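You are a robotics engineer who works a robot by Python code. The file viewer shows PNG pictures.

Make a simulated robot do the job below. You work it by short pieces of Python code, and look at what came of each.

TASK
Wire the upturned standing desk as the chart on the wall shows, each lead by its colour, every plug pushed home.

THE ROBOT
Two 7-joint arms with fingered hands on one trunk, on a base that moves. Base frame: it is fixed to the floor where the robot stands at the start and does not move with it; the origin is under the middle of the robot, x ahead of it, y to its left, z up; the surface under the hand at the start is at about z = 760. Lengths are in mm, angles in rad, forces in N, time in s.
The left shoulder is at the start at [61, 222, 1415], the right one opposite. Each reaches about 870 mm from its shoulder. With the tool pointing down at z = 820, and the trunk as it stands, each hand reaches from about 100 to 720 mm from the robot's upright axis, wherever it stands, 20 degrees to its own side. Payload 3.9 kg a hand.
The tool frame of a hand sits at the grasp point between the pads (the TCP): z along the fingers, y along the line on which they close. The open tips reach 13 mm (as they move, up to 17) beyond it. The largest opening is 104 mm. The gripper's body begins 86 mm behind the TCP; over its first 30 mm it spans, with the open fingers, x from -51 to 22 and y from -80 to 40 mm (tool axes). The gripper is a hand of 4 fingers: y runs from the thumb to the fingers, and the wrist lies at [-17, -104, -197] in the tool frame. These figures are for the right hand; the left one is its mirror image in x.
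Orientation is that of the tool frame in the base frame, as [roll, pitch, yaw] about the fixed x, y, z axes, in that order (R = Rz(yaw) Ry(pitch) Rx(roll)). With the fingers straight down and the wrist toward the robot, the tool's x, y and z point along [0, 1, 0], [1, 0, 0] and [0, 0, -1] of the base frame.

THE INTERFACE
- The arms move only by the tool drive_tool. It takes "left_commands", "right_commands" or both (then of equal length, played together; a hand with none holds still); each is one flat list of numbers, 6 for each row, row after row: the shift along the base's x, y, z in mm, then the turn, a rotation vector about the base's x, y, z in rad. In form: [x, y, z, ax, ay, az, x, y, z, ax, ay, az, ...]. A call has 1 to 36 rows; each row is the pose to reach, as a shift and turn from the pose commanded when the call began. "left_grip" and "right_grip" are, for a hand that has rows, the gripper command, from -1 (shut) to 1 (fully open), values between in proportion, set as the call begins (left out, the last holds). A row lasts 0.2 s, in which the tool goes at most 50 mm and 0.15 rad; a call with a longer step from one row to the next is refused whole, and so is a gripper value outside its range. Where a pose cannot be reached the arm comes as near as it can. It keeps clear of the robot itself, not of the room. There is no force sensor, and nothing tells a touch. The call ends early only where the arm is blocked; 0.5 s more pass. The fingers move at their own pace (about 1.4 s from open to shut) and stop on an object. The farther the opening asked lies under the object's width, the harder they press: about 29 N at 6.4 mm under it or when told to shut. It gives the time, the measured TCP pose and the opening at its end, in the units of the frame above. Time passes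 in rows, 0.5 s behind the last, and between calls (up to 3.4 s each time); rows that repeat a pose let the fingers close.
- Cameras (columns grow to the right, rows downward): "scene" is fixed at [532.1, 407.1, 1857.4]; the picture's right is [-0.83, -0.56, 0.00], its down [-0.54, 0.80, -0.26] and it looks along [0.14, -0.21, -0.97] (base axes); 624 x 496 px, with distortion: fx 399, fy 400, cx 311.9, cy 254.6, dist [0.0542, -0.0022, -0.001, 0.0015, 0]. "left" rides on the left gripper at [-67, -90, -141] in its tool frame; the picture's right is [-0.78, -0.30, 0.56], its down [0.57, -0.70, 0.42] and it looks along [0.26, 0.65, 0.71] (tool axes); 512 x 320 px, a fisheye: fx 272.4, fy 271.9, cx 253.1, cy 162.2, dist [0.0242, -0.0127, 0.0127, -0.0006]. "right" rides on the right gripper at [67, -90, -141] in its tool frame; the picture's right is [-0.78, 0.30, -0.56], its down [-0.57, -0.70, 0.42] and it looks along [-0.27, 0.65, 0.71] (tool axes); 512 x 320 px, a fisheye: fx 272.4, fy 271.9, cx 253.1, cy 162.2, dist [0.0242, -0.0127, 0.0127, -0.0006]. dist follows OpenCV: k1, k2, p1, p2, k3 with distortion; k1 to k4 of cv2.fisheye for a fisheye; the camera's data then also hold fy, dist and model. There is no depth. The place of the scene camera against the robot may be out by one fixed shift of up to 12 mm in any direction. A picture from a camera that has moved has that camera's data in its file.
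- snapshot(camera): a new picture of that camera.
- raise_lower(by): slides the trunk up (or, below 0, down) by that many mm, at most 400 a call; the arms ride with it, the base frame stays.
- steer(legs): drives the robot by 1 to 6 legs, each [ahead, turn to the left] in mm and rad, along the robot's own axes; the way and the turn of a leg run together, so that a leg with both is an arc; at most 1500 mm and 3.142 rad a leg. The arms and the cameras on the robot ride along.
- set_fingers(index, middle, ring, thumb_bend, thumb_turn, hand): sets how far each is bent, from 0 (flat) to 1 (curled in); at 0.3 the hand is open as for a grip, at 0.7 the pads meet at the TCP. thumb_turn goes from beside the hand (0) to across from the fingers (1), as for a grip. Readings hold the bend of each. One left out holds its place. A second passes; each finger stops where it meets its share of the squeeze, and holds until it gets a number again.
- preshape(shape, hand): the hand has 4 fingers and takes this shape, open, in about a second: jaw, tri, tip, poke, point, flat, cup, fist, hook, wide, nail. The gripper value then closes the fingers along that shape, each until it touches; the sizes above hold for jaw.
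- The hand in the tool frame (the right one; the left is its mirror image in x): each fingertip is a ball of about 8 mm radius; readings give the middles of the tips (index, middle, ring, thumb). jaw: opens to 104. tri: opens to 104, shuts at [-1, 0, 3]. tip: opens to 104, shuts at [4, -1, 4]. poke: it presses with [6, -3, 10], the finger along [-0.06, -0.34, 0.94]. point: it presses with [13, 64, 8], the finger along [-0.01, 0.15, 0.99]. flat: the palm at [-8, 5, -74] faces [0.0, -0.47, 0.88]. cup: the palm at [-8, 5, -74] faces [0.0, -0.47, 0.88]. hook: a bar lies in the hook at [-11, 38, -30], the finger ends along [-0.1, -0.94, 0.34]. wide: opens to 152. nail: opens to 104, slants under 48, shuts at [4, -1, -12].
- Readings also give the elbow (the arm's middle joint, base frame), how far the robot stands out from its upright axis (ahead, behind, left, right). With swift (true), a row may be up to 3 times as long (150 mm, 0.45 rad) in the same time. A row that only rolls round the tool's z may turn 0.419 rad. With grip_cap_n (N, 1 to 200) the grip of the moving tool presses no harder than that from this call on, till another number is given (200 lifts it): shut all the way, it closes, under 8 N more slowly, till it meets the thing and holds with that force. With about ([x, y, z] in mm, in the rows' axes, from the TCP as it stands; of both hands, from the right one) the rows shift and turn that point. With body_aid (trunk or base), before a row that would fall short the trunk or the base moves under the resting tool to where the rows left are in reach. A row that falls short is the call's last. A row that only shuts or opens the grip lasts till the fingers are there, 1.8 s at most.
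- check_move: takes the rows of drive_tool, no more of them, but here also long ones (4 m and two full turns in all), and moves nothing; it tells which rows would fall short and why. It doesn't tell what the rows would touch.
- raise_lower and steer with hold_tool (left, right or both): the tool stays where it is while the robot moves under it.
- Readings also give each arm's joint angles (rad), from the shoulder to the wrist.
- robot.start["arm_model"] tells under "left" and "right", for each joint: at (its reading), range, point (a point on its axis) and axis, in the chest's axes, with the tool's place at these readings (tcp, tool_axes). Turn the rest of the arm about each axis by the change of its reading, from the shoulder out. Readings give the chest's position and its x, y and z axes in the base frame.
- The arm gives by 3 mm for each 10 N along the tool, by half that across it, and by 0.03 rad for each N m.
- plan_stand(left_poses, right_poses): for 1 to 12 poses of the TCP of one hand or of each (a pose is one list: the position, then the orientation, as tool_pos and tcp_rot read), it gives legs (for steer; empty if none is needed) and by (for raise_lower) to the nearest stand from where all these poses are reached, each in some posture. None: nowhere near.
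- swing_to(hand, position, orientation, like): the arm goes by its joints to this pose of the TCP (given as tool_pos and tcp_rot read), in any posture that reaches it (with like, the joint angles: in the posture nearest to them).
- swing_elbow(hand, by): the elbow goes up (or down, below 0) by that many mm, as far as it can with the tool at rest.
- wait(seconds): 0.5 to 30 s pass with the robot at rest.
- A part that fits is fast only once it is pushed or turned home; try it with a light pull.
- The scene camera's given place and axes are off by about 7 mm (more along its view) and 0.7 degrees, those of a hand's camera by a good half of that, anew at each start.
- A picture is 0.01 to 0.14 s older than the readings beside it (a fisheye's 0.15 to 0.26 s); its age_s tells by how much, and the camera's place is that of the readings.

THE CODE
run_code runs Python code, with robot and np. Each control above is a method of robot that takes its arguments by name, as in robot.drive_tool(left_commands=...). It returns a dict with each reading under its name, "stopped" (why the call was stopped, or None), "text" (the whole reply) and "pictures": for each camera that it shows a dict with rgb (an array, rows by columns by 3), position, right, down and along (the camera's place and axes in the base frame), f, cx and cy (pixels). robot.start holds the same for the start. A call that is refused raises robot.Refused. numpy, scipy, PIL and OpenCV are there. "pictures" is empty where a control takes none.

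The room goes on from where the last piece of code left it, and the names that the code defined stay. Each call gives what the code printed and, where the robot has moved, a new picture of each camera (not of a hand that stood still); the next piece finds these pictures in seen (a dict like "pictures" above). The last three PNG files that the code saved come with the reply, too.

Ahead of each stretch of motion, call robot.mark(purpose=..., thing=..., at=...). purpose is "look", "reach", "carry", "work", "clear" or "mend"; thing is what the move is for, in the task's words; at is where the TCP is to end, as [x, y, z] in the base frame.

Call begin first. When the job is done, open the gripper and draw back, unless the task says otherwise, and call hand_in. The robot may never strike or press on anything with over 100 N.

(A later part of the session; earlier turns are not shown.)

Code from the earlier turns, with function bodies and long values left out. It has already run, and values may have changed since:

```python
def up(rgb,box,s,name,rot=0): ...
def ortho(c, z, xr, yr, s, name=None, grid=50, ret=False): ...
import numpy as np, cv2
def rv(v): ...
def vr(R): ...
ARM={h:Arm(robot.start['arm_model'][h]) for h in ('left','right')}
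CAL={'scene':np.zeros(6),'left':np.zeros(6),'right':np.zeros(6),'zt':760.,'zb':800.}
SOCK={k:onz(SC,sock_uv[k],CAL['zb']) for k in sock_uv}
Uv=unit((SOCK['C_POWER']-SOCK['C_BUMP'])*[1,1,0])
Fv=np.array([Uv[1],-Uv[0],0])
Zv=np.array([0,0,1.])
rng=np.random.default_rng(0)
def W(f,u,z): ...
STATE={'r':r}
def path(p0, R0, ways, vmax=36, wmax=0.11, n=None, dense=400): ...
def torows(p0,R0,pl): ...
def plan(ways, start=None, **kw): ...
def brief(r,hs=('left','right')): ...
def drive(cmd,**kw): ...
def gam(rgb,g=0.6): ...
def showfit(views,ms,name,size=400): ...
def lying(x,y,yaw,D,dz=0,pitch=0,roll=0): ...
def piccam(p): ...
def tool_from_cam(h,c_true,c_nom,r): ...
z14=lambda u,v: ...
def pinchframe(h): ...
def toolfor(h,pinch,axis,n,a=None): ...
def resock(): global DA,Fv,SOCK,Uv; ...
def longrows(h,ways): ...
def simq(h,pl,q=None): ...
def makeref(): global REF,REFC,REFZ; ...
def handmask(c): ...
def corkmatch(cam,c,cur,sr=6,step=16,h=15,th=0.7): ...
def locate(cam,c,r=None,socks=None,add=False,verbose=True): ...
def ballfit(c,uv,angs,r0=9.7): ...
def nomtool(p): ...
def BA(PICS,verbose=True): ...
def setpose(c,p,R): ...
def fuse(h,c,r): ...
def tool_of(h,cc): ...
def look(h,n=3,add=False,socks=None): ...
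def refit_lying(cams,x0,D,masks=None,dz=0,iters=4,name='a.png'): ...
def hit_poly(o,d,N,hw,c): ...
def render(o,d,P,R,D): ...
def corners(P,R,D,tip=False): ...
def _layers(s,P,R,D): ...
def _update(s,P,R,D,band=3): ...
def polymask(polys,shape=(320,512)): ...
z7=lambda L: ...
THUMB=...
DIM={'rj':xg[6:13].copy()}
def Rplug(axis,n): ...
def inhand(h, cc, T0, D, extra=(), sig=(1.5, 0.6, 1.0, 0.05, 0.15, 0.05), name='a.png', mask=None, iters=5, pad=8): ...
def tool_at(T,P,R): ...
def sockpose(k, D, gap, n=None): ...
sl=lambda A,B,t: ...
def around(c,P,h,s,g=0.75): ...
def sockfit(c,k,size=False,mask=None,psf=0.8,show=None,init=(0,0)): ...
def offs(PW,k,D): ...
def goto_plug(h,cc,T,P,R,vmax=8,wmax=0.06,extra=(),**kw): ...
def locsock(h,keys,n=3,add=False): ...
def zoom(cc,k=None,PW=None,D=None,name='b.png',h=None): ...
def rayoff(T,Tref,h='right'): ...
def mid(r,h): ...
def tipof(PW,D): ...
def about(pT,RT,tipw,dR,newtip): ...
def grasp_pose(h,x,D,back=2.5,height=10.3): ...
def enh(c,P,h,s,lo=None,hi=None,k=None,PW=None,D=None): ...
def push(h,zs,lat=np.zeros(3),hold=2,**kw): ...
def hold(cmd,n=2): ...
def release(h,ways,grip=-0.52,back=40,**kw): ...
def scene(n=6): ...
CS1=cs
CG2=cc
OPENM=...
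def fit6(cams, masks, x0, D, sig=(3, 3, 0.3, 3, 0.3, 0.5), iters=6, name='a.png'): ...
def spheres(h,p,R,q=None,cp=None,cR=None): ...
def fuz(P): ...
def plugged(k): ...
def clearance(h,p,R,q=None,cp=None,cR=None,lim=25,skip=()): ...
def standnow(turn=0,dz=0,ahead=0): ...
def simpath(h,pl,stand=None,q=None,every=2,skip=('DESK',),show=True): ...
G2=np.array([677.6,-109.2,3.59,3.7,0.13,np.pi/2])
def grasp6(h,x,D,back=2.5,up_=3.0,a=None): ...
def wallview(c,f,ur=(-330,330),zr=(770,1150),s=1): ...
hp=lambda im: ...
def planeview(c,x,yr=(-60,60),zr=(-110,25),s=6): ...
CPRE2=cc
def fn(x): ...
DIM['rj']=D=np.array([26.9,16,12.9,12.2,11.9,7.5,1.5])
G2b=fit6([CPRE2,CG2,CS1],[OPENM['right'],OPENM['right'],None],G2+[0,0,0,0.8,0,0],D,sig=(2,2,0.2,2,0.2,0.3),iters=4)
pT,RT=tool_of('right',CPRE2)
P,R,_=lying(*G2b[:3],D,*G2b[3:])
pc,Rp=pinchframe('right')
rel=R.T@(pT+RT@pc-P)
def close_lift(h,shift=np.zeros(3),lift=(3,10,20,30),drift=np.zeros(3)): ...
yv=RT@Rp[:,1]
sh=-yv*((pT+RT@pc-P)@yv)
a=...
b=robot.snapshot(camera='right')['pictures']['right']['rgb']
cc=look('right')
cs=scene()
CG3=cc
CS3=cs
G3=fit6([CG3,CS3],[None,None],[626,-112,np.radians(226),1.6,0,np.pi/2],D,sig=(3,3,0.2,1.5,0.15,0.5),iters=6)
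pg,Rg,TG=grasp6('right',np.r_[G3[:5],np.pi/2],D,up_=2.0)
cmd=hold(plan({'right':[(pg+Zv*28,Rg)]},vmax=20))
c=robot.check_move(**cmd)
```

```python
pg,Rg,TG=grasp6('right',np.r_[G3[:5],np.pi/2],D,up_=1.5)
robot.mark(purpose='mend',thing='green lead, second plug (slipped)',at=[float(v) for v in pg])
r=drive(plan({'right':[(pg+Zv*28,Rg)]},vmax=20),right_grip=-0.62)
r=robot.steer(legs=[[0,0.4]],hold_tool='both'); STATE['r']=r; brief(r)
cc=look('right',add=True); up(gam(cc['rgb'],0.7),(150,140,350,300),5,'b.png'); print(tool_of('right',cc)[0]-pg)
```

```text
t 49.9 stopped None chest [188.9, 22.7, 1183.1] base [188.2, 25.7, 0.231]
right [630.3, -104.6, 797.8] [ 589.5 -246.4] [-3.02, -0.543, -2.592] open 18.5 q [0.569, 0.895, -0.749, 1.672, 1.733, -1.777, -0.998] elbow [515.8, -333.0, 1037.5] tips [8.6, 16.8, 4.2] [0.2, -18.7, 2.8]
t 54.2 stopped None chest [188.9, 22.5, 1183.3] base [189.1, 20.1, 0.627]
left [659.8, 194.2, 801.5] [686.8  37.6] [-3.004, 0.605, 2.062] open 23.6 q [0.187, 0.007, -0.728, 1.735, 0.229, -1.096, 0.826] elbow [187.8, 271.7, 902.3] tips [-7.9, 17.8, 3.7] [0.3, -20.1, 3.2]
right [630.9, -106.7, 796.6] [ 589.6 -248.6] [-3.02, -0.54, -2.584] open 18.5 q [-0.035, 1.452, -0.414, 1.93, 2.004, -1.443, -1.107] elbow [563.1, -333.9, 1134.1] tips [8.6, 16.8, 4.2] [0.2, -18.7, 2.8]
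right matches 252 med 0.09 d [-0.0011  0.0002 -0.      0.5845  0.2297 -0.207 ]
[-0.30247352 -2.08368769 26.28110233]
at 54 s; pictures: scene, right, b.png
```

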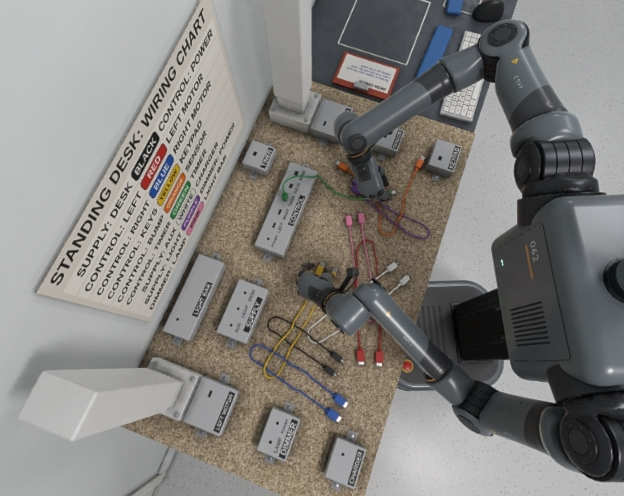

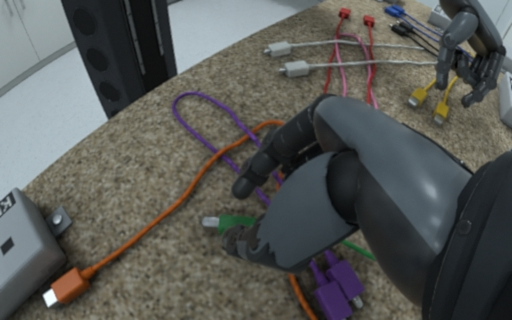

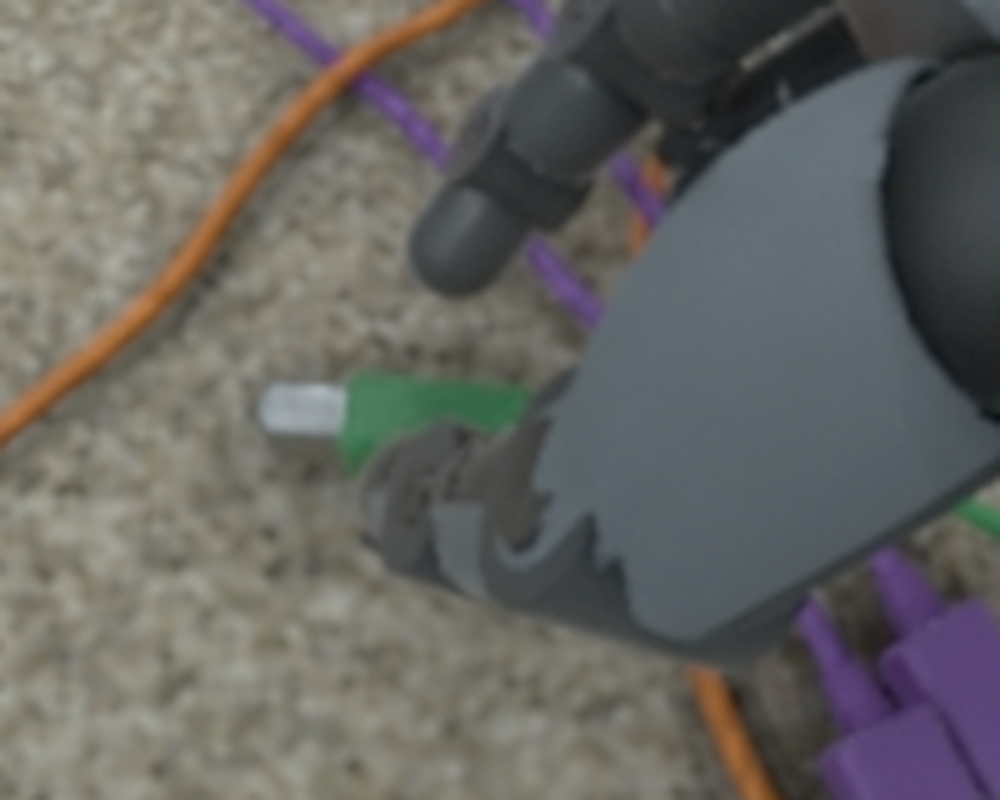

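```python
pT,RT=tool_of('right',cc)
robot.mark(purpose='mend',thing='green lead, second plug (slipped)',at=[float(v) for v in pg])
r=drive(hold(plan({'right':[(pg+Zv*12,Rg),(pg,Rg)]},start={'right':(pT,RT)},vmax=10,wmax=0.07)))
cc=look('right'); CPRE3=cc; pT,RT=tool_of('right',cc); print(pg-pT,vr(Rg@RT.T)); up(gam(cc['rgb'],0.7),(150,140,350,300),6,'b.png')
G3b=fit6([cc,CG3,CS3],[OPENM['right'],None,None],G3,D,sig=(2,2,0.2,2,0.2,0.3),iters=3)
def relpinch(h,cc,x,D):
    pT,RT=tool_of(h,cc); P,R,_=lying(*x[:3],D,*x[3:]); pc,Rp=pinchframe(h)
    print('pinch rel plug',np.round(R.T@(pT+RT@pc-P),2),'height',round((pT+RT@pc)[2]-CAL['zt'],2),'ball line',np.round(R.T@RT@Rp[:,1],3))
    yv=RT@Rp[:,1]; return (RT.T@(P-pT),RT.T@R),-yv*((pT+RT@pc-P)@yv),R.T@(pT+RT@pc-P)
TG,sh,rel=relpinch('right',cc,G3b,D)
```

```text
t 55.6 stopped None chest [188.8, 22.5, 1183.3] base [189.1, 20.1, 0.627]
right [631.9, -103.0, 772.9] [ 591.4 -245.2] [-3.022, -0.543, -2.586] open 18.5 q [-0.002, 1.375, -0.468, 1.873, 1.941, -1.449, -1.119] elbow [565.1, -330.3, 1113.4] tips [8.6, 16.8, 4.2] [0.2, -18.7, 2.8]
right matches 245 med 0.08 d [-0.0017 -0.0006 -0.0002 -0.6867  2.2446  0.3346]
[-0.75519089  0.11033609 -0.91419124] [0.0014829  0.00167707 0.00258327]
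fit [ 626.3  -109.75    3.97    2.32    0.06    1.54] sd [0.09 0.06 0.   0.18 0.01 0.01] rms [5.46, 4.99, 8.13]
pinch rel plug [-2.92  2.52 -0.63] height 11.44 ball line [-0.005 -0.035  0.999]
at 56 s; pictures: scene, right, b.png, a.png
```

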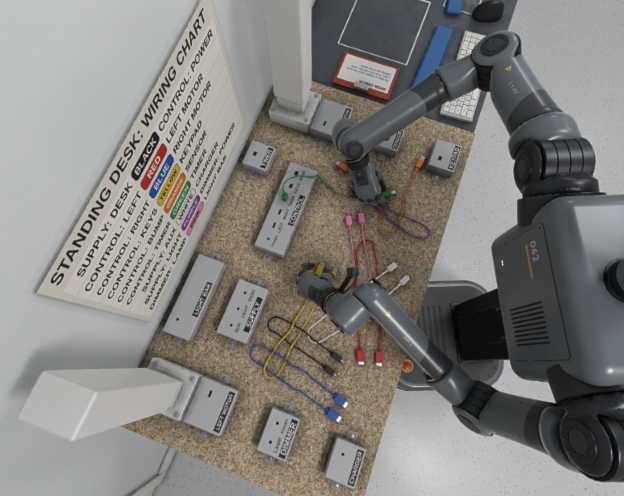

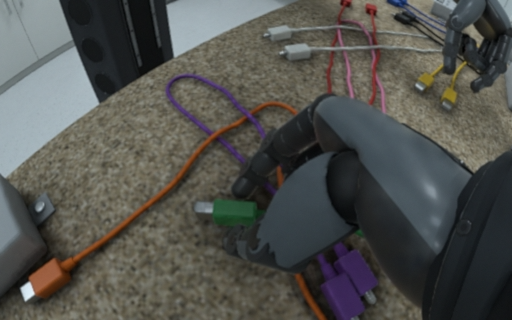

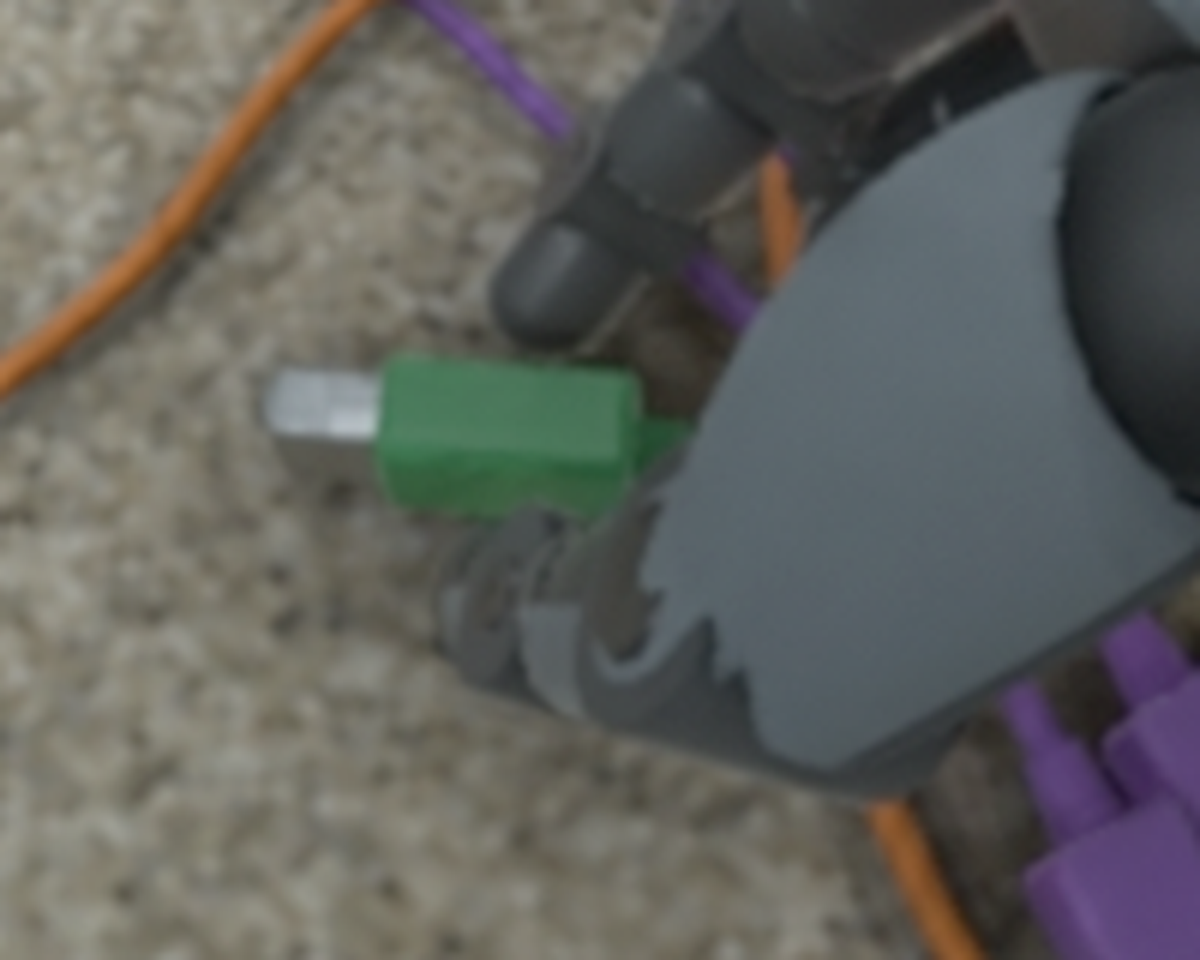

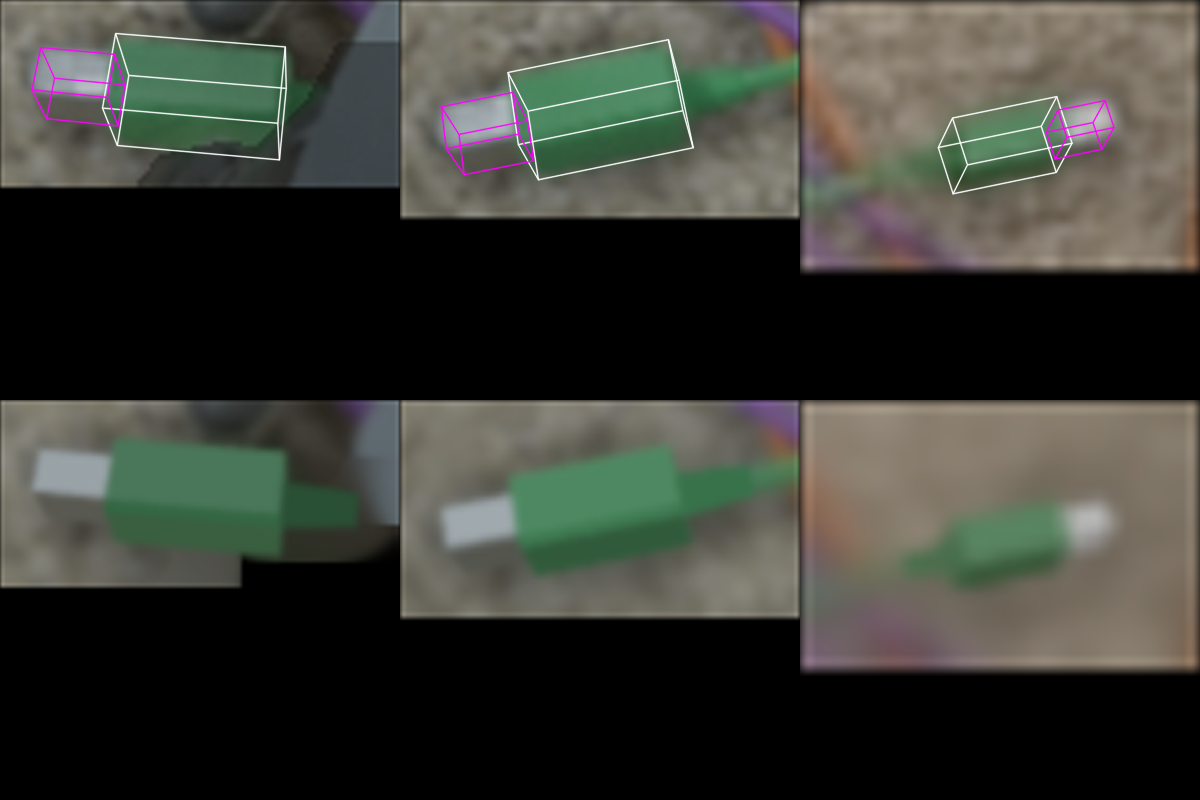

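```python
def close_lift(h,shift=np.zeros(3),lift=(3,10,20,30),cap=12,nhold=2):
    rows=[np.r_[shift,0,0,0]]*3+[np.r_[shift+Zv*z,0,0,0] for z in lift];rows+=[rows[-1]]*nhold
    return drive({h+'_commands':[float(v) for q in rows for v in q]},**{h+'_grip':-1,'grip_cap_n':cap})
robot.mark(purpose='carry',thing='green lead, second plug',at=[float(v) for v in pT+Zv*15])
r=close_lift('right',sh-Zv*1.2,lift=(3,9,15))
cc=look('right'); up(gam(cc['rgb'],0.7),(150,140,350,300),6,'b.png')
TG1,PW=inhand('right',cc,TG,D,sig=(1.5,1,1,0.08,0.08,0.08)); print(TG1[1].T@(TG1[0]-mid(r,'right')))
```

```text
t 57.4 stopped None chest [188.8, 22.5, 1183.3] base [189.1, 20.1, 0.627]
right [630.8, -103.4, 785.5] [ 590.3 -245.4] [-3.022, -0.543, -2.586] open 7.6 q [-0.017, 1.412, -0.438, 1.906, 1.97, -1.449, -1.107] elbow [562.7, -333.6, 1124.8] tips [7.8, 11.4, 4.5] [-0.3, -12.9, 2.9]
right matches 246 med 0.08 d [-0.0021 -0.0009 -0.0008  0.042   0.7467 -0.0957]
in hand change [-0.209 -0.116  0.054 -0.054  0.085 -0.041] sd [0.094 0.289 0.144 0.015 0.006 0.011] rms [5.5]
[ 2.54648849 -2.2801148   1.19676978]
at 57 s; pictures: scene, right, b.png, a.png
```

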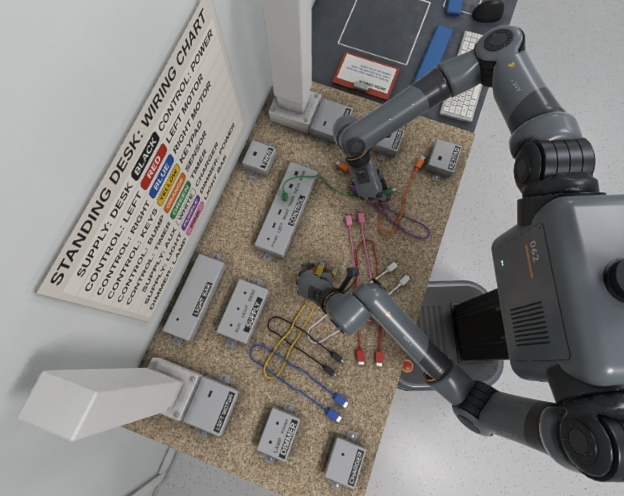

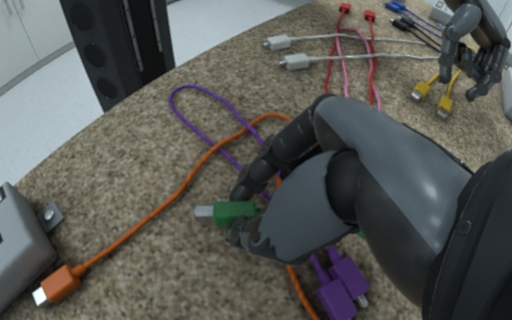

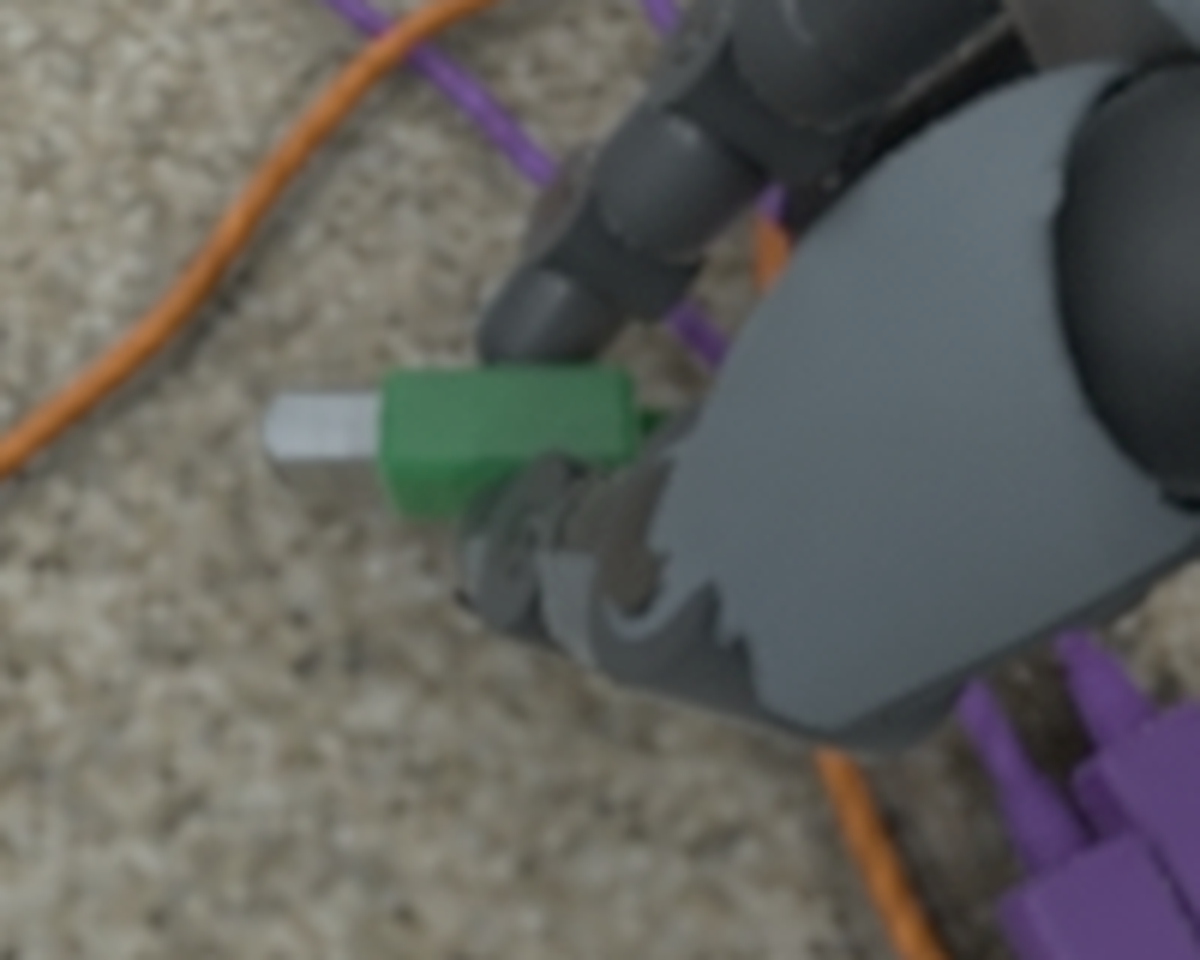

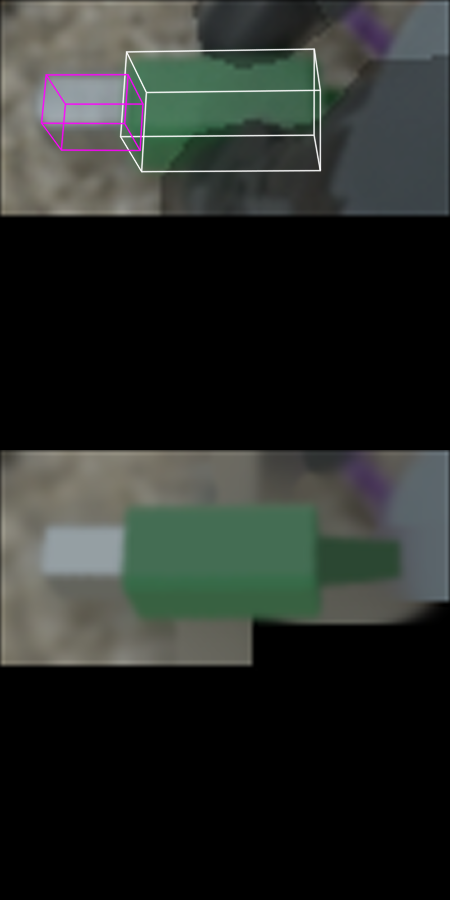

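```python
CL2=cc
def tied(h,cc,T,rel,D,r=None,name='a.png',sp=0.02,sa=1.0,**kw):
    # plug tied to the pinch: rel = plug centre from the pinch middle, plug axes
    m=mid(r or STATE['r'],h);Tq=(m+T[1]@np.array(rel,float),T[1]);yv=np.abs(T[1].T@pinchframe(h)[1][:,1]).argmax()
    sig=(sa,0.25,0.2,0.03,sp,0.07) if yv==1 else (sa,0.2,0.25,0.03,0.07,sp)
    Tn,PW=inhand(h,cc,Tq,D,sig=sig,name=name,**kw);print('rel',np.round(Tn[1].T@(Tn[0]-m),2));return Tn,PW
REL=(2.5,-1.4,0.2)
TG1,PW=tied('right',cc,(TG[0],TG[1]@rv([-0.05,0.08,0])),REL,D,name=None)
for n in (Fv,-Fv):
    if tool_at(TG1,*sockpose('TIMER',D,0,n))[1][:,1]@Fv>0: nT=n
pt,Rt_=tool_at(TG1,*sockpose('TIMER',D,-12,nT)); ph,Rh=tool_at(TG1,*sockpose('TIMER',D,9,nT)); ph=ph-Fv*4
pT,RT=tool_of('right',cc)
ways=[(pT+Zv*50+Fv*15,sl(RT,Rh,0.08)),(W(800,-285,890),sl(RT,Rh,0.55)),(W(940,-240,880),Rh),(ph,Rh)]
simpath('right',path(pT,RT,ways,vmax=34,wmax=0.12)+[(pt,Rt_)],every=2)
print([(n_,np.round(fuz(pt+Rt_@np.array(P_)),1).tolist()) for n_,P_ in (('PIP',(12,32.5,-35)),('MCP',(14,30,-78)),('cam',(67,-90,-141)))])
cmd=hold(plan({'right':ways},start={'right':(pT,RT)},vmax=34,wmax=0.12));print(len(cmd['right_commands'])//6);print(robot.check_move(**cmd)['text'])
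```

```text
in hand change [-0.152  0.082  0.306  0.008  0.015 -0.02 ] sd [0.066 0.172 0.099 0.013 0.006 0.01 ] rms [5.5]
rel [ 2.37 -1.27  0.55]
0 [ 594. -247.  800.] [-0.05  1.47 -0.4   1.95  2.   -1.4  -1.07] e 0 elb [ 470. -457. 1143.] {}
2 [ 613. -248.  841.] [-0.22  1.73 -0.22  2.08  2.1  -1.17 -0.96] e 0 elb [ 464. -460. 1217.] {}
4 [ 645. -254.  859.] [-0.34  2.01 -0.15  2.12  2.22 -0.86 -0.89] e 0 elb [ 474. -433. 1292.] {}
6 [ 686. -262.  873.] [-0.27  2.14 -0.24  2.15  2.16 -0.67 -0.7 ] e 0 elb [ 475. -414. 1325.] {}
8 [ 730. -272.  883.] [-0.32  2.21 -0.22  2.16  1.9  -0.52 -0.34] e 0 elb [ 479. -402. 1338.] {}
10 [ 772. -280.  889.] [-0.47  2.28 -0.16  2.14  1.46 -0.41  0.2 ] e 0 elb [ 491. -384. 1347.] {}
12 [ 806. -286.  890.] [-0.67  2.21  0.02  2.08  0.99 -0.55  0.69] e 0 elb [ 499. -395. 1324.] {}
14 [ 835. -284.  890.] [-0.92  2.31  0.21  2.    0.75 -0.68  1.1 ] e 0 elb [ 524. -370. 1321.] {}
16 [ 861. -277.  888.] [-1.08  2.49  0.32  1.91  0.72 -0.84  1.39] e 0 elb [ 556. -325. 1317.] {}
18 [ 888. -265.  886.] [-1.12  2.54  0.43  1.78  0.8  -1.03  1.57] e 110 elb [ 564. -312. 1314.] {}
20 [ 918. -250.  883.] [-1.12  2.54  0.49  1.63  0.93 -1.18  1.72] e 255 elb [ 564. -310. 1315.] {}
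22 [ 956. -232.  867.] [-1.12  2.54  0.5   1.46  1.07 -1.23  1.84] e 410 elb [ 564. -310. 1315.] {}
24 [ 977. -220.  838.] [-1.12  2.54  0.48  1.38  1.11 -1.17  1.9 ] e 498 elb [ 564. -310. 1315.] {'WALL': ('idx3', 7)}
25 [ 981. -220.  817.] [-1.12  2.54  0.46  1.36  1.11 -1.14  1.95] e 536 elb [ 564. -311. 1315.] {'CONTROL': ('cam', 24), 'TIMERBOX': ('th1', 6), 'WALL': ('idx3', 3)}
[('PIP', [1015.5, -191.1, 837.7]), ('MCP', [1013.1, -154.8, 861.0]), ('cam', [918.0, -51.1, 823.6])]
27
every row is in reach
right fingertips at the last pose, as now bent (base frame): [[1013.0, 14.0, 833.0], [984.0, 47.0, 878.0], [976.0, 41.0, 895.0], [988.0, 9.0, 832.0]]
at 57 s; pictures: scene
```

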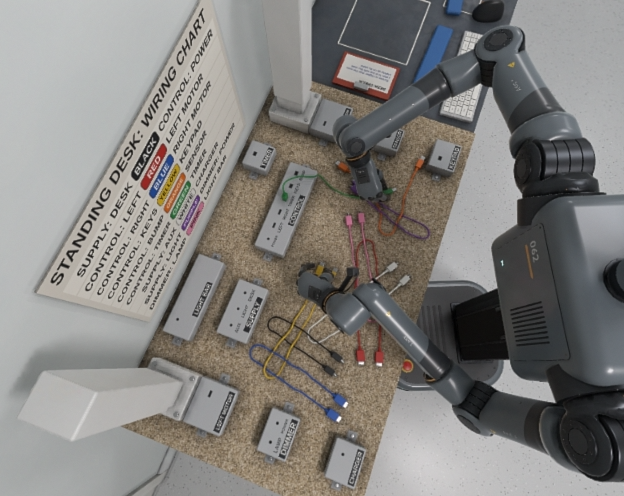

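```python
def postures(h,p,R,stand=None,n=14,skip=()):
    cp,cR=stand or standnow();out=[]
    for s in range(n):
        q=np.r_[rng.uniform(-.5,1.4),rng.uniform(0,1.8),rng.uniform(-1.5,0.5),1.3,rng.uniform(-2,2),rng.uniform(-1.5,1.5),rng.uniform(-2,2)]
        q,e=ARM[h].ik(cR.T@(p-cp),cR.T@R,q,it=50,null=0.02)
        if e<1.5: el=fuz(cp+cR@ARM[h].fk(q,True)[2][3]);out.append((q[5]>0,round(el[2]),np.round(q,2).tolist(),np.round(el).tolist(),clearance(h,p,R,q,cp,cR,lim=40,skip=skip)))
    for o in sorted(out,key=lambda o:o[:2]): print(*o[2:])
postures('right',pt,Rt_,skip=('DESK','TIMERBOX','WALL'),n=24)
```

```text
[0.68, 0.19, 0.09, 0.6, -1.19, -1.2, 0.87] [552.0, -146.0, 983.0] {'CONTROL': ('j6', 12), 'P_C_TIMER': ('j6', 30), 'Q_C_TIMER': ('j6', 26)}
[0.68, 0.17, 0.17, 0.6, -1.26, -1.18, 0.86] [551.0, -141.0, 983.0] {'CONTROL': ('j6', 12), 'P_C_TIMER': ('j6', 30), 'Q_C_TIMER': ('j6', 26)}
[0.71, 0.1, 0.41, 0.59, -1.49, -1.11, 0.85] [547.0, -126.0, 984.0] {'CONTROL': ('j6', 12), 'P_C_TIMER': ('j6', 30), 'Q_C_TIMER': ('j6', 27)}
[0.67, 0.3, -0.2, 0.63, -0.9, -1.28, 0.9] [559.0, -167.0, 986.0] {'CONTROL': ('j6', 13), 'P_C_TIMER': ('j6', 28), 'Q_C_TIMER': ('fore', 23)}
[0.67, 0.37, -0.38, 0.66, -0.72, -1.33, 0.93] [564.0, -179.0, 990.0] {'CONTROL': ('j6', 13), 'P_C_TIMER': ('j6', 28), 'Q_C_TIMER': ('fore', 21)}
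[0.78, -0.02, 0.82, 0.61, -1.9, -1.0, 0.86] [544.0, -100.0, 991.0] {'CONTROL': ('j6', 12), 'P_C_TIMER': ('j6', 30), 'Q_C_TIMER': ('j6', 26)}
[0.68, 0.42, -0.53, 0.68, -0.58, -1.36, 0.97] [569.0, -190.0, 995.0] {'CONTROL': ('j6', 14), 'P_C_TIMER': ('j6', 27), 'Q_C_TIMER': ('fore', 20)}
[0.69, 0.45, -0.61, 0.69, -0.5, -1.38, 0.99] [572.0, -195.0, 999.0] {'CONTROL': ('j6', 14), 'P_C_TIMER': ('j6', 26), 'Q_C_TIMER': ('fore', 19)}
[0.72, 0.51, -0.77, 0.73, -0.35, -1.42, 1.03] [579.0, -205.0, 1007.0] {'CONTROL': ('j6', 15), 'P_C_TIMER': ('j6', 25), 'Q_C_TIMER': ('fore', 18)}
[0.77, 0.6, -1.0, 0.78, -0.14, -1.45, 1.11] [590.0, -218.0, 1023.0] {'CONTROL': ('j6', 17), 'P_C_TIMER': ('j6', 23), 'Q_C_TIMER': ('fore', 17)}
[0.89, 0.7, -1.35, 0.85, 0.16, -1.48, 1.23] [607.0, -227.0, 1053.0] {'CONTROL': ('j6', 20), 'P_C_TIMER': ('j6', 21), 'Q_C_TIMER': ('j6', 14)}
[0.91, 0.71, -1.4, 0.86, 0.21, -1.48, 1.25] [610.0, -228.0, 1058.0] {'CONTROL': ('j6', 21), 'P_C_TIMER': ('j6', 21), 'Q_C_TIMER': ('j6', 14)}
[1.15, 0.75, -1.92, 0.96, 0.61, -1.43, 1.45] [632.0, -215.0, 1109.0] {'CONTROL': ('cam', 24), 'P_C_TIMER': ('j6', 21), 'Q_C_TIMER': ('j6', 11)}
[1.19, 0.74, -2.01, 0.97, 0.68, -1.41, 1.48] [635.0, -210.0, 1117.0] {'CONTROL': ('cam', 24), 'P_C_TIMER': ('j6', 21), 'Q_C_TIMER': ('j6', 11)}
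[0.72, -0.04, 0.7, 1.05, 1.58, 1.01, -2.75] [531.0, -98.0, 980.0] {'CONTROL': ('cam', 24), 'Q_C_TIMER': ('wrist', 35)}
[0.67, 0.49, -0.26, 0.95, 2.48, 1.42, -2.51] [576.0, -213.0, 1004.0] {'CONTROL': ('cam', 24), 'Q_C_TIMER': ('wrist', 35)}
[0.7, 0.54, -0.37, 0.93, 2.58, 1.44, -2.46] [584.0, -219.0, 1015.0] {'CONTROL': ('cam', 24), 'Q_C_TIMER': ('wrist', 35)}
[1.33, -0.1, 1.98, 0.85, 0.16, 0.7, -2.26] [579.0, -29.0, 1099.0] {'CONTROL': ('cam', 24), 'Q_C_TIMER': ('wrist', 35)}
[1.43, 0.03, 2.34, 0.73, -0.32, 0.77, -2.07] [599.0, -46.0, 1125.0] {'CONTROL': ('cam', 24), 'Q_C_TIMER': ('wrist', 35)}
[1.43, 0.03, 2.34, 0.74, -0.31, 0.77, -2.07] [599.0, -46.0, 1125.0] {'CONTROL': ('cam', 24), 'Q_C_TIMER': ('wrist', 35)}
[1.22, 0.69, -1.73, 0.7, -2.57, 1.36, -2.0] [638.0, -188.0, 1126.0] {'CONTROL': ('cam', 24), 'Q_C_TIMER': ('wrist', 35)}
[1.36, 0.59, -2.22, 0.63, -2.15, 1.25, -1.92] [640.0, -155.0, 1143.0] {'CONTROL': ('cam', 24), 'Q_C_TIMER': ('wrist', 35)}
at 57 s; pictures: none, as the robot has not moved
```

```python
ways=[(pT+Zv*55+Fv*15,sl(RT,Rh,0.08)),(W(800,-280,900),sl(RT,Rh,0.58)),(W(940,-228,898),Rh),(ph+Zv*20-Fv*5,Rh),(ph,Rh)]
cmd=hold(plan({'right':ways},start={'right':(pT,RT)},vmax=34,wmax=0.12));c=robot.check_move(**cmd)['text'];print(c)
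if c.startswith('every'):
    robot.mark(purpose='carry',thing='green lead to TIMER',at=[float(v) for v in ph])
    r=drive(cmd)
    cc=locsock('right',['TIMER']); pT,RT=tool_of('right',cc); print(fuz(pT-ph),vr(RT@Rh.T))
    TG2,PW=tied('right',cc,TG1,REL,D); print(offs(PW,'TIMER',D),PW[1].T@np.array([Fv,Uv,Zv]).T)
    zoom(cc,'TIMER',PW,D)
```

```text
every row is in reach
right fingertips at the last pose, as now bent (base frame): [[1013.0, 14.0, 833.0], [984.0, 47.0, 878.0], [976.0, 41.0, 895.0], [988.0, 9.0, 832.0]]
t 64.1 stopped None chest [188.9, 22.6, 1183.7] base [189.1, 20.1, 0.627]
right [999.6, 11.6, 836.7] [ 975.6 -218. ] [2.683, 0.85, 1.245] open 6.4 q [0.724, 0.62, -0.885, 0.887, -0.22, -1.504, 1.033] elbow [619.7, -88.1, 1016.3] tips [8.6, 8.8, 4.2] [1.1, -13.0, 3.1]
{'TIMER': ([0.17, 0.31], [-0.49, -0.03], 7.6)}
right matches 31 med 0.17 d [-0.0009  0.0012 -0.0018 -1.0714 -1.9051  0.441 ]
[-0.19555553  1.9765962  -1.34600419] [-0.00226354 -0.00093468  0.00125574]
in hand change [-0.799 -0.003  0.602 -0.013 -0.055  0.01 ] sd [0.061 0.161 0.076 0.011 0.005 0.01 ] rms [6.0]
rel [ 1.73 -1.43  0.69]
(array([-3.41,  2.93,  7.17]), array([0.055, 0.008, 0.014])) [[ 0.05505091  0.00760106 -0.99845462]
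 [-0.01483947  0.99986681  0.00679362]
 [ 0.99837327  0.01444254  0.05515637]]
at 64 s; pictures: scene, right, a.png, b.png
```

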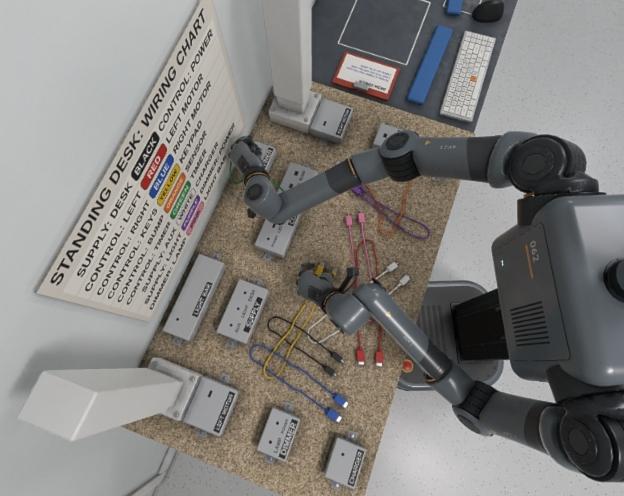

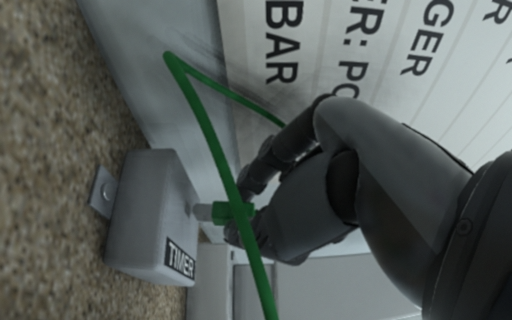

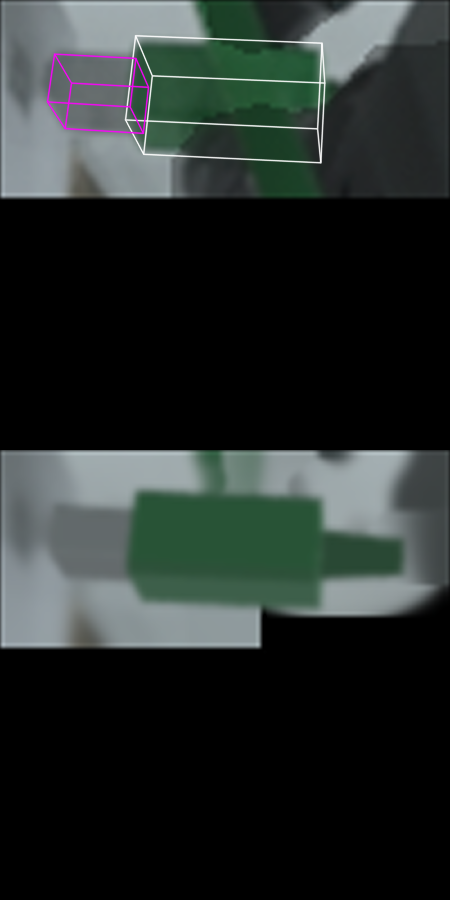

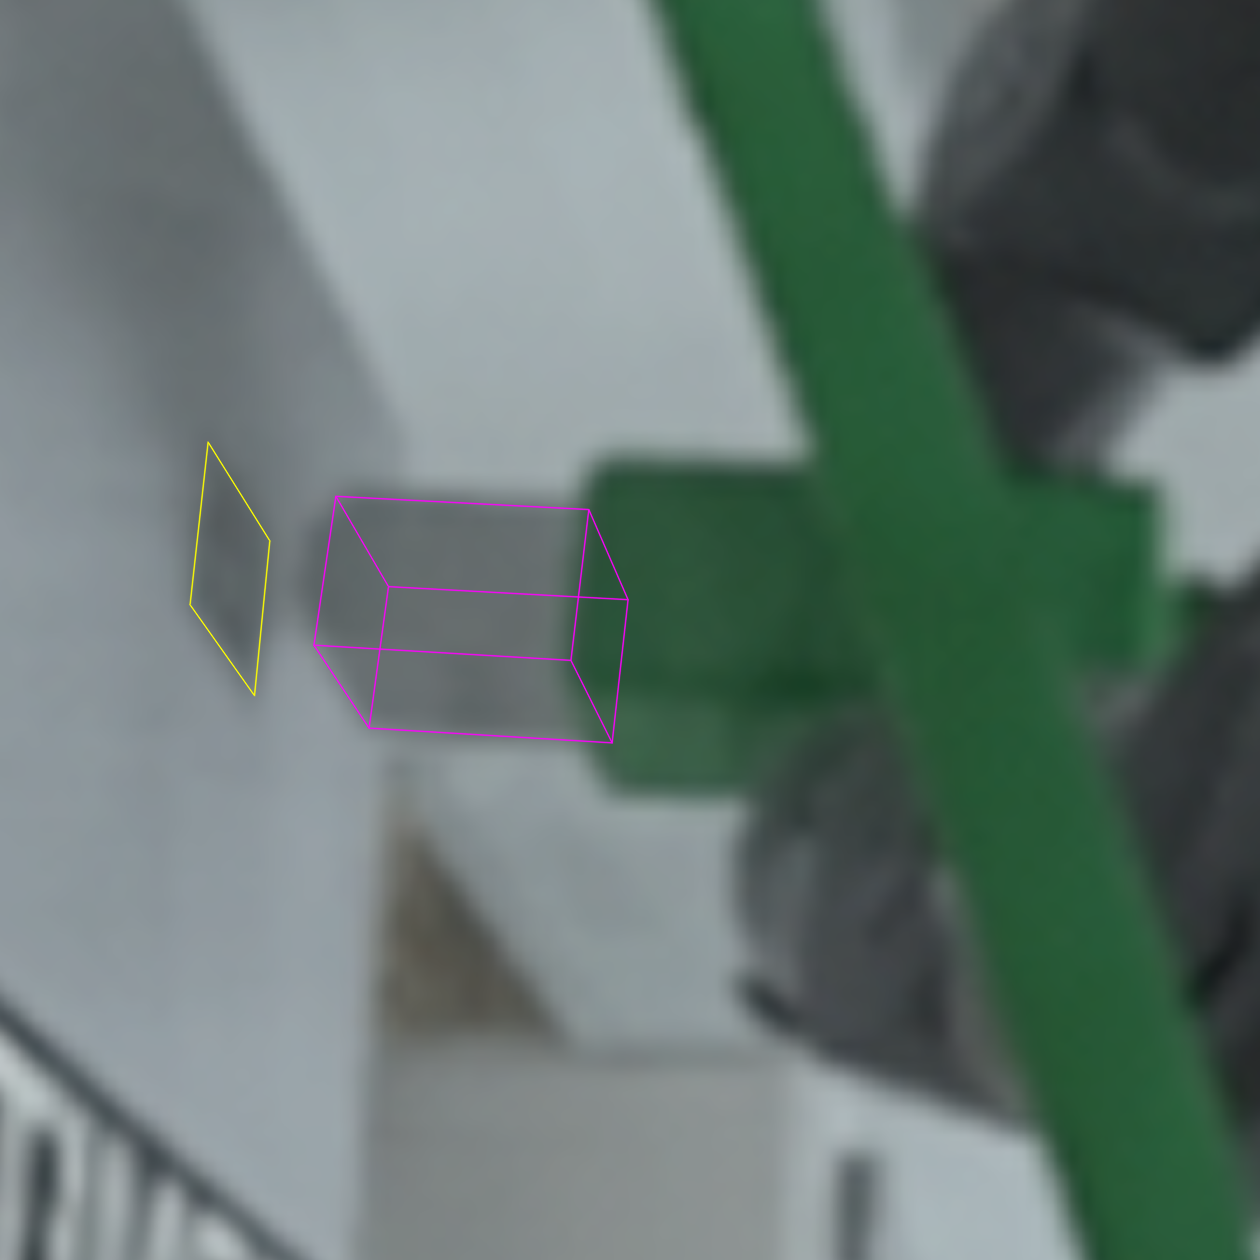

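```python
def enter(h,cc,PW,k,D,Rt,frac=0.6,zs=(2.5,1.5,0,-1.5,-3,-4),off=np.zeros(3),**kw):
    pT,RT=tool_of(h,cc);tipw=tipof(PW,D);S_=SOCK[k]+off
    w=vr(Rt@PW[1].T)*frac;dR=rv(w);n=max(1,int(np.ceil(max(np.linalg.norm(tipw-S_-Zv*zs[0])/4.5,np.linalg.norm(w)/0.05))))
    pl=[about(pT,RT,tipw,rv(w*i/(n+1)),tipw+(S_+Zv*zs[0]-tipw)*i/(n+1)) for i in range(1,n+1)]+[about(pT,RT,tipw,dR,S_+Zv*z) for z in zs]
    r=drive(hold({h+'_commands':torows(pT,RT,pl)}),**kw);STATE['cmd']=pl[-1];return r
def state(h,k,T,REL,D,keys=(),**kw):
    cc=locsock(h,list(keys));p2,R2=tool_of(h,cc);print('lag (tool - command)',np.round(fuz(p2-STATE['cmd'][0]),2),np.round(fuz(vr(R2@STATE['cmd'][1].T)),3))
    T,PW=tied(h,cc,T,REL,D,name=None,sa=2,**kw);print('TIP',*offs(PW,k,D));zoom(cc,k,PW,D);return cc,T,PW
robot.mark(purpose='work',thing='green plug into TIMER',at=[float(v) for v in pt])
r=enter('right',cc,PW,'TIMER',D,Rplug(-Zv,nT),frac=0.4)
cc,TG3,PW=state('right','TIMER',TG2,(1.7,-1.4,0.4),D)
```

```text
t 66.2 stopped None chest [187.2, 22.7, 1182.9] base [189.1, 20.1, 0.627]
right [1005.6, 9.8, 828.7] [ 981.  -221.2] [2.706, 0.863, 1.266] open 4.9 q [0.745, 0.592, -0.897, 0.808, -0.208, -1.463, 1.03] elbow [624.5, -79.8, 1016.8] tips [8.5, 11.2, 4.1] [-3.2, -10.2, 2.6]
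{}
right matches 32 med 0.18 d [-0.0018  0.0015 -0.0009 -0.7373 -1.6769 -1.0014]
lag (tool - command) [-0.03  0.73  2.73] [-0.    -0.003  0.007]
in hand change [-0.002 -0.11  -0.336 -0.024  0.182 -0.002] sd [0.127 0.183 0.105 0.018 0.008 0.015] rms [8.2]
rel [ 1.66 -1.51  0.33]
TIP [-3.48 -1.03  1.56] [-0.145 -0.003  0.04 ]
at 66 s; pictures: scene, right, b.png
```

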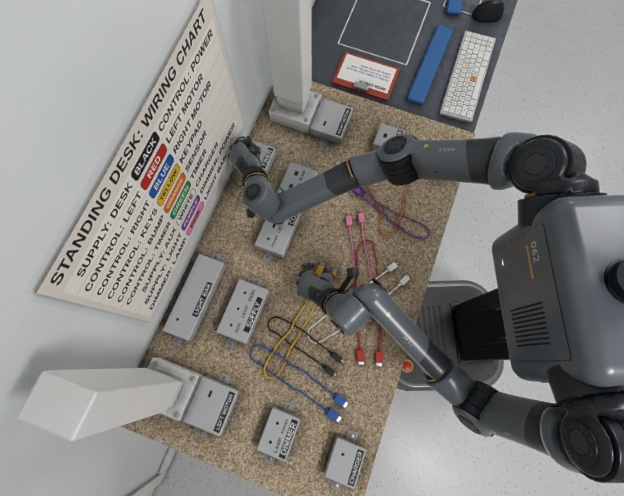

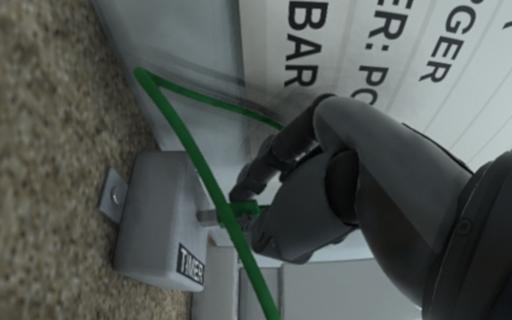

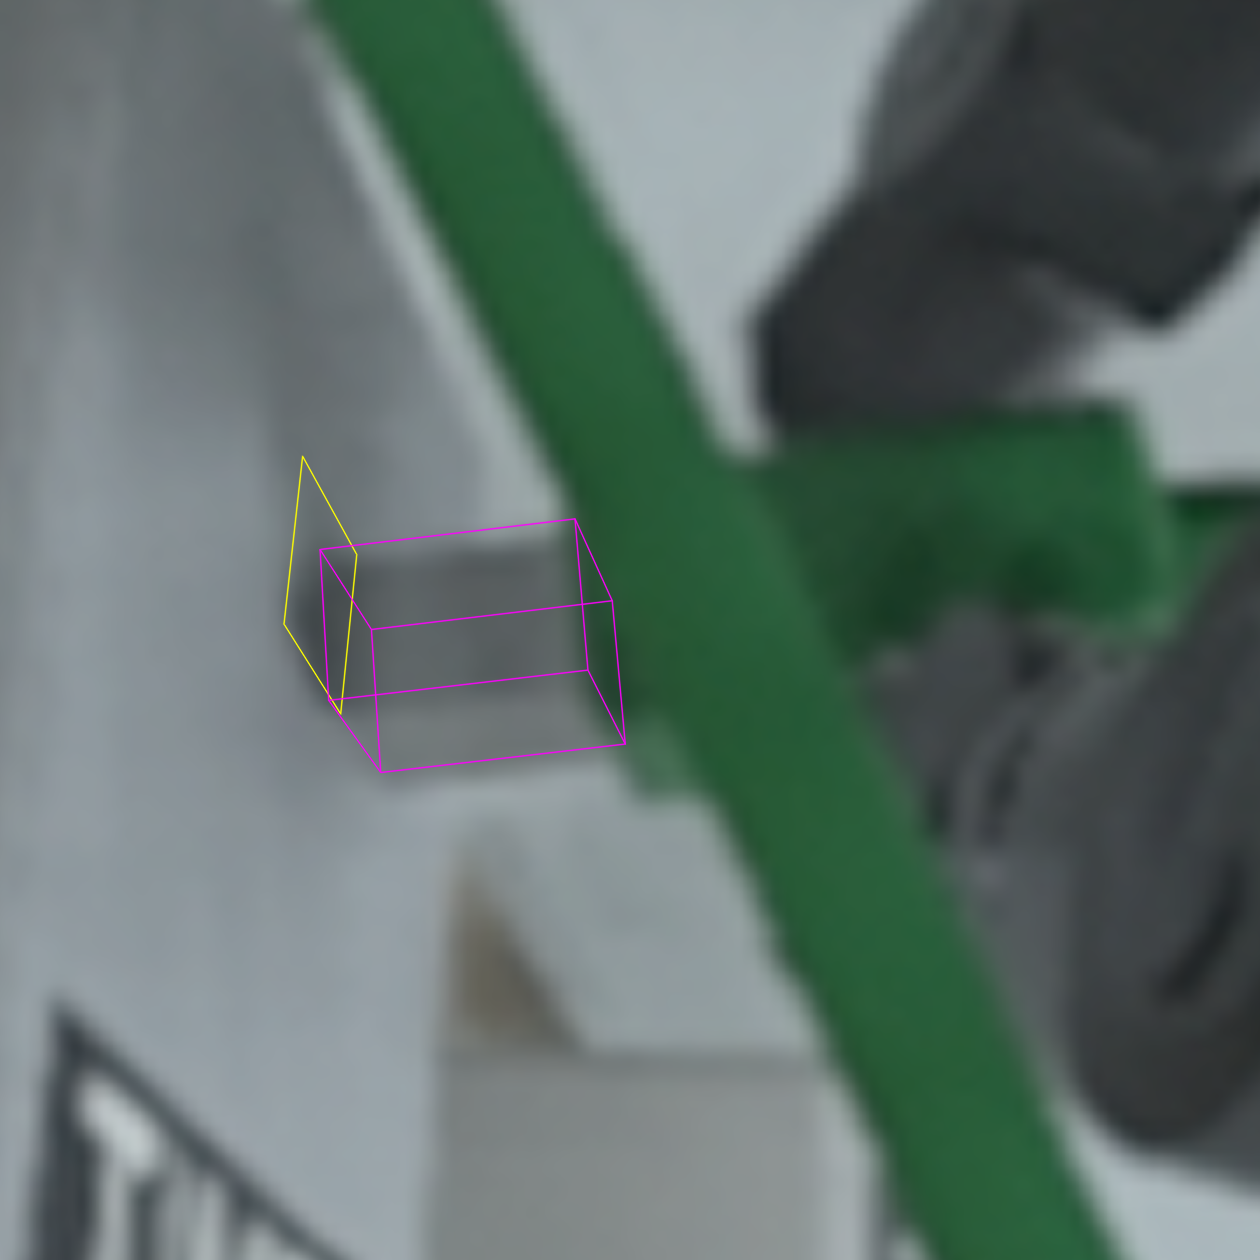

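```python
CM1=cc
def shift(h,vs,nh=2,**kw):
    vs=list(vs)+[vs[-1]]*nh
    r=drive({h+'_commands':[float(v) for q in vs for v in np.r_[q,0,0,0]]},**kw);STATE['cmd']=(STATE['cmd'][0]+vs[-1],STATE['cmd'][1]);return r
robot.mark(purpose='mend',thing='green plug at TIMER, missed the mouth',at=[float(v) for v in STATE['cmd'][0]+Zv*7])
r=shift('right',[Zv*4,Zv*7])
def cablemask(cc,h,line,w):
    m=THUMB[h].astype(np.uint8).copy();cv2.line(m,tuple(line[0]),tuple(line[1]),0,w);return m>0
cc,TG4,PW=state('right','TIMER',TG2,(1.7,-1.4,0.4),D)
```

```text
t 67.2 stopped None chest [187.9, 21.6, 1183.3] base [189.1, 20.1, 0.627]
right [1004.7, 9.2, 831.5] [ 980.  -221.5] [2.713, 0.865, 1.268] open 5.8 q [0.75, 0.616, -0.923, 0.84, -0.175, -1.48, 1.031] elbow [623.5, -86.9, 1023.9] tips [8.5, 11.2, 4.1] [-1.1, -13.4, 2.5]
{}
right matches 31 med 0.23 d [-0.0021  0.0022 -0.0003 -1.1288 -1.366  -0.7827]
lag (tool - command) [-0.44 -0.76 -0.8 ] [0.001 0.001 0.005]
in hand change [ 0.342 -0.105 -0.039  0.011  0.079  0.003] sd [0.066 0.167 0.081 0.011 0.005 0.01 ] rms [6.1]
rel [ 2.   -1.51  0.54]
TIP [-2.23 -1.29  3.24] [-0.047  0.008  0.003]
at 67 s; pictures: scene, right, b.png
```

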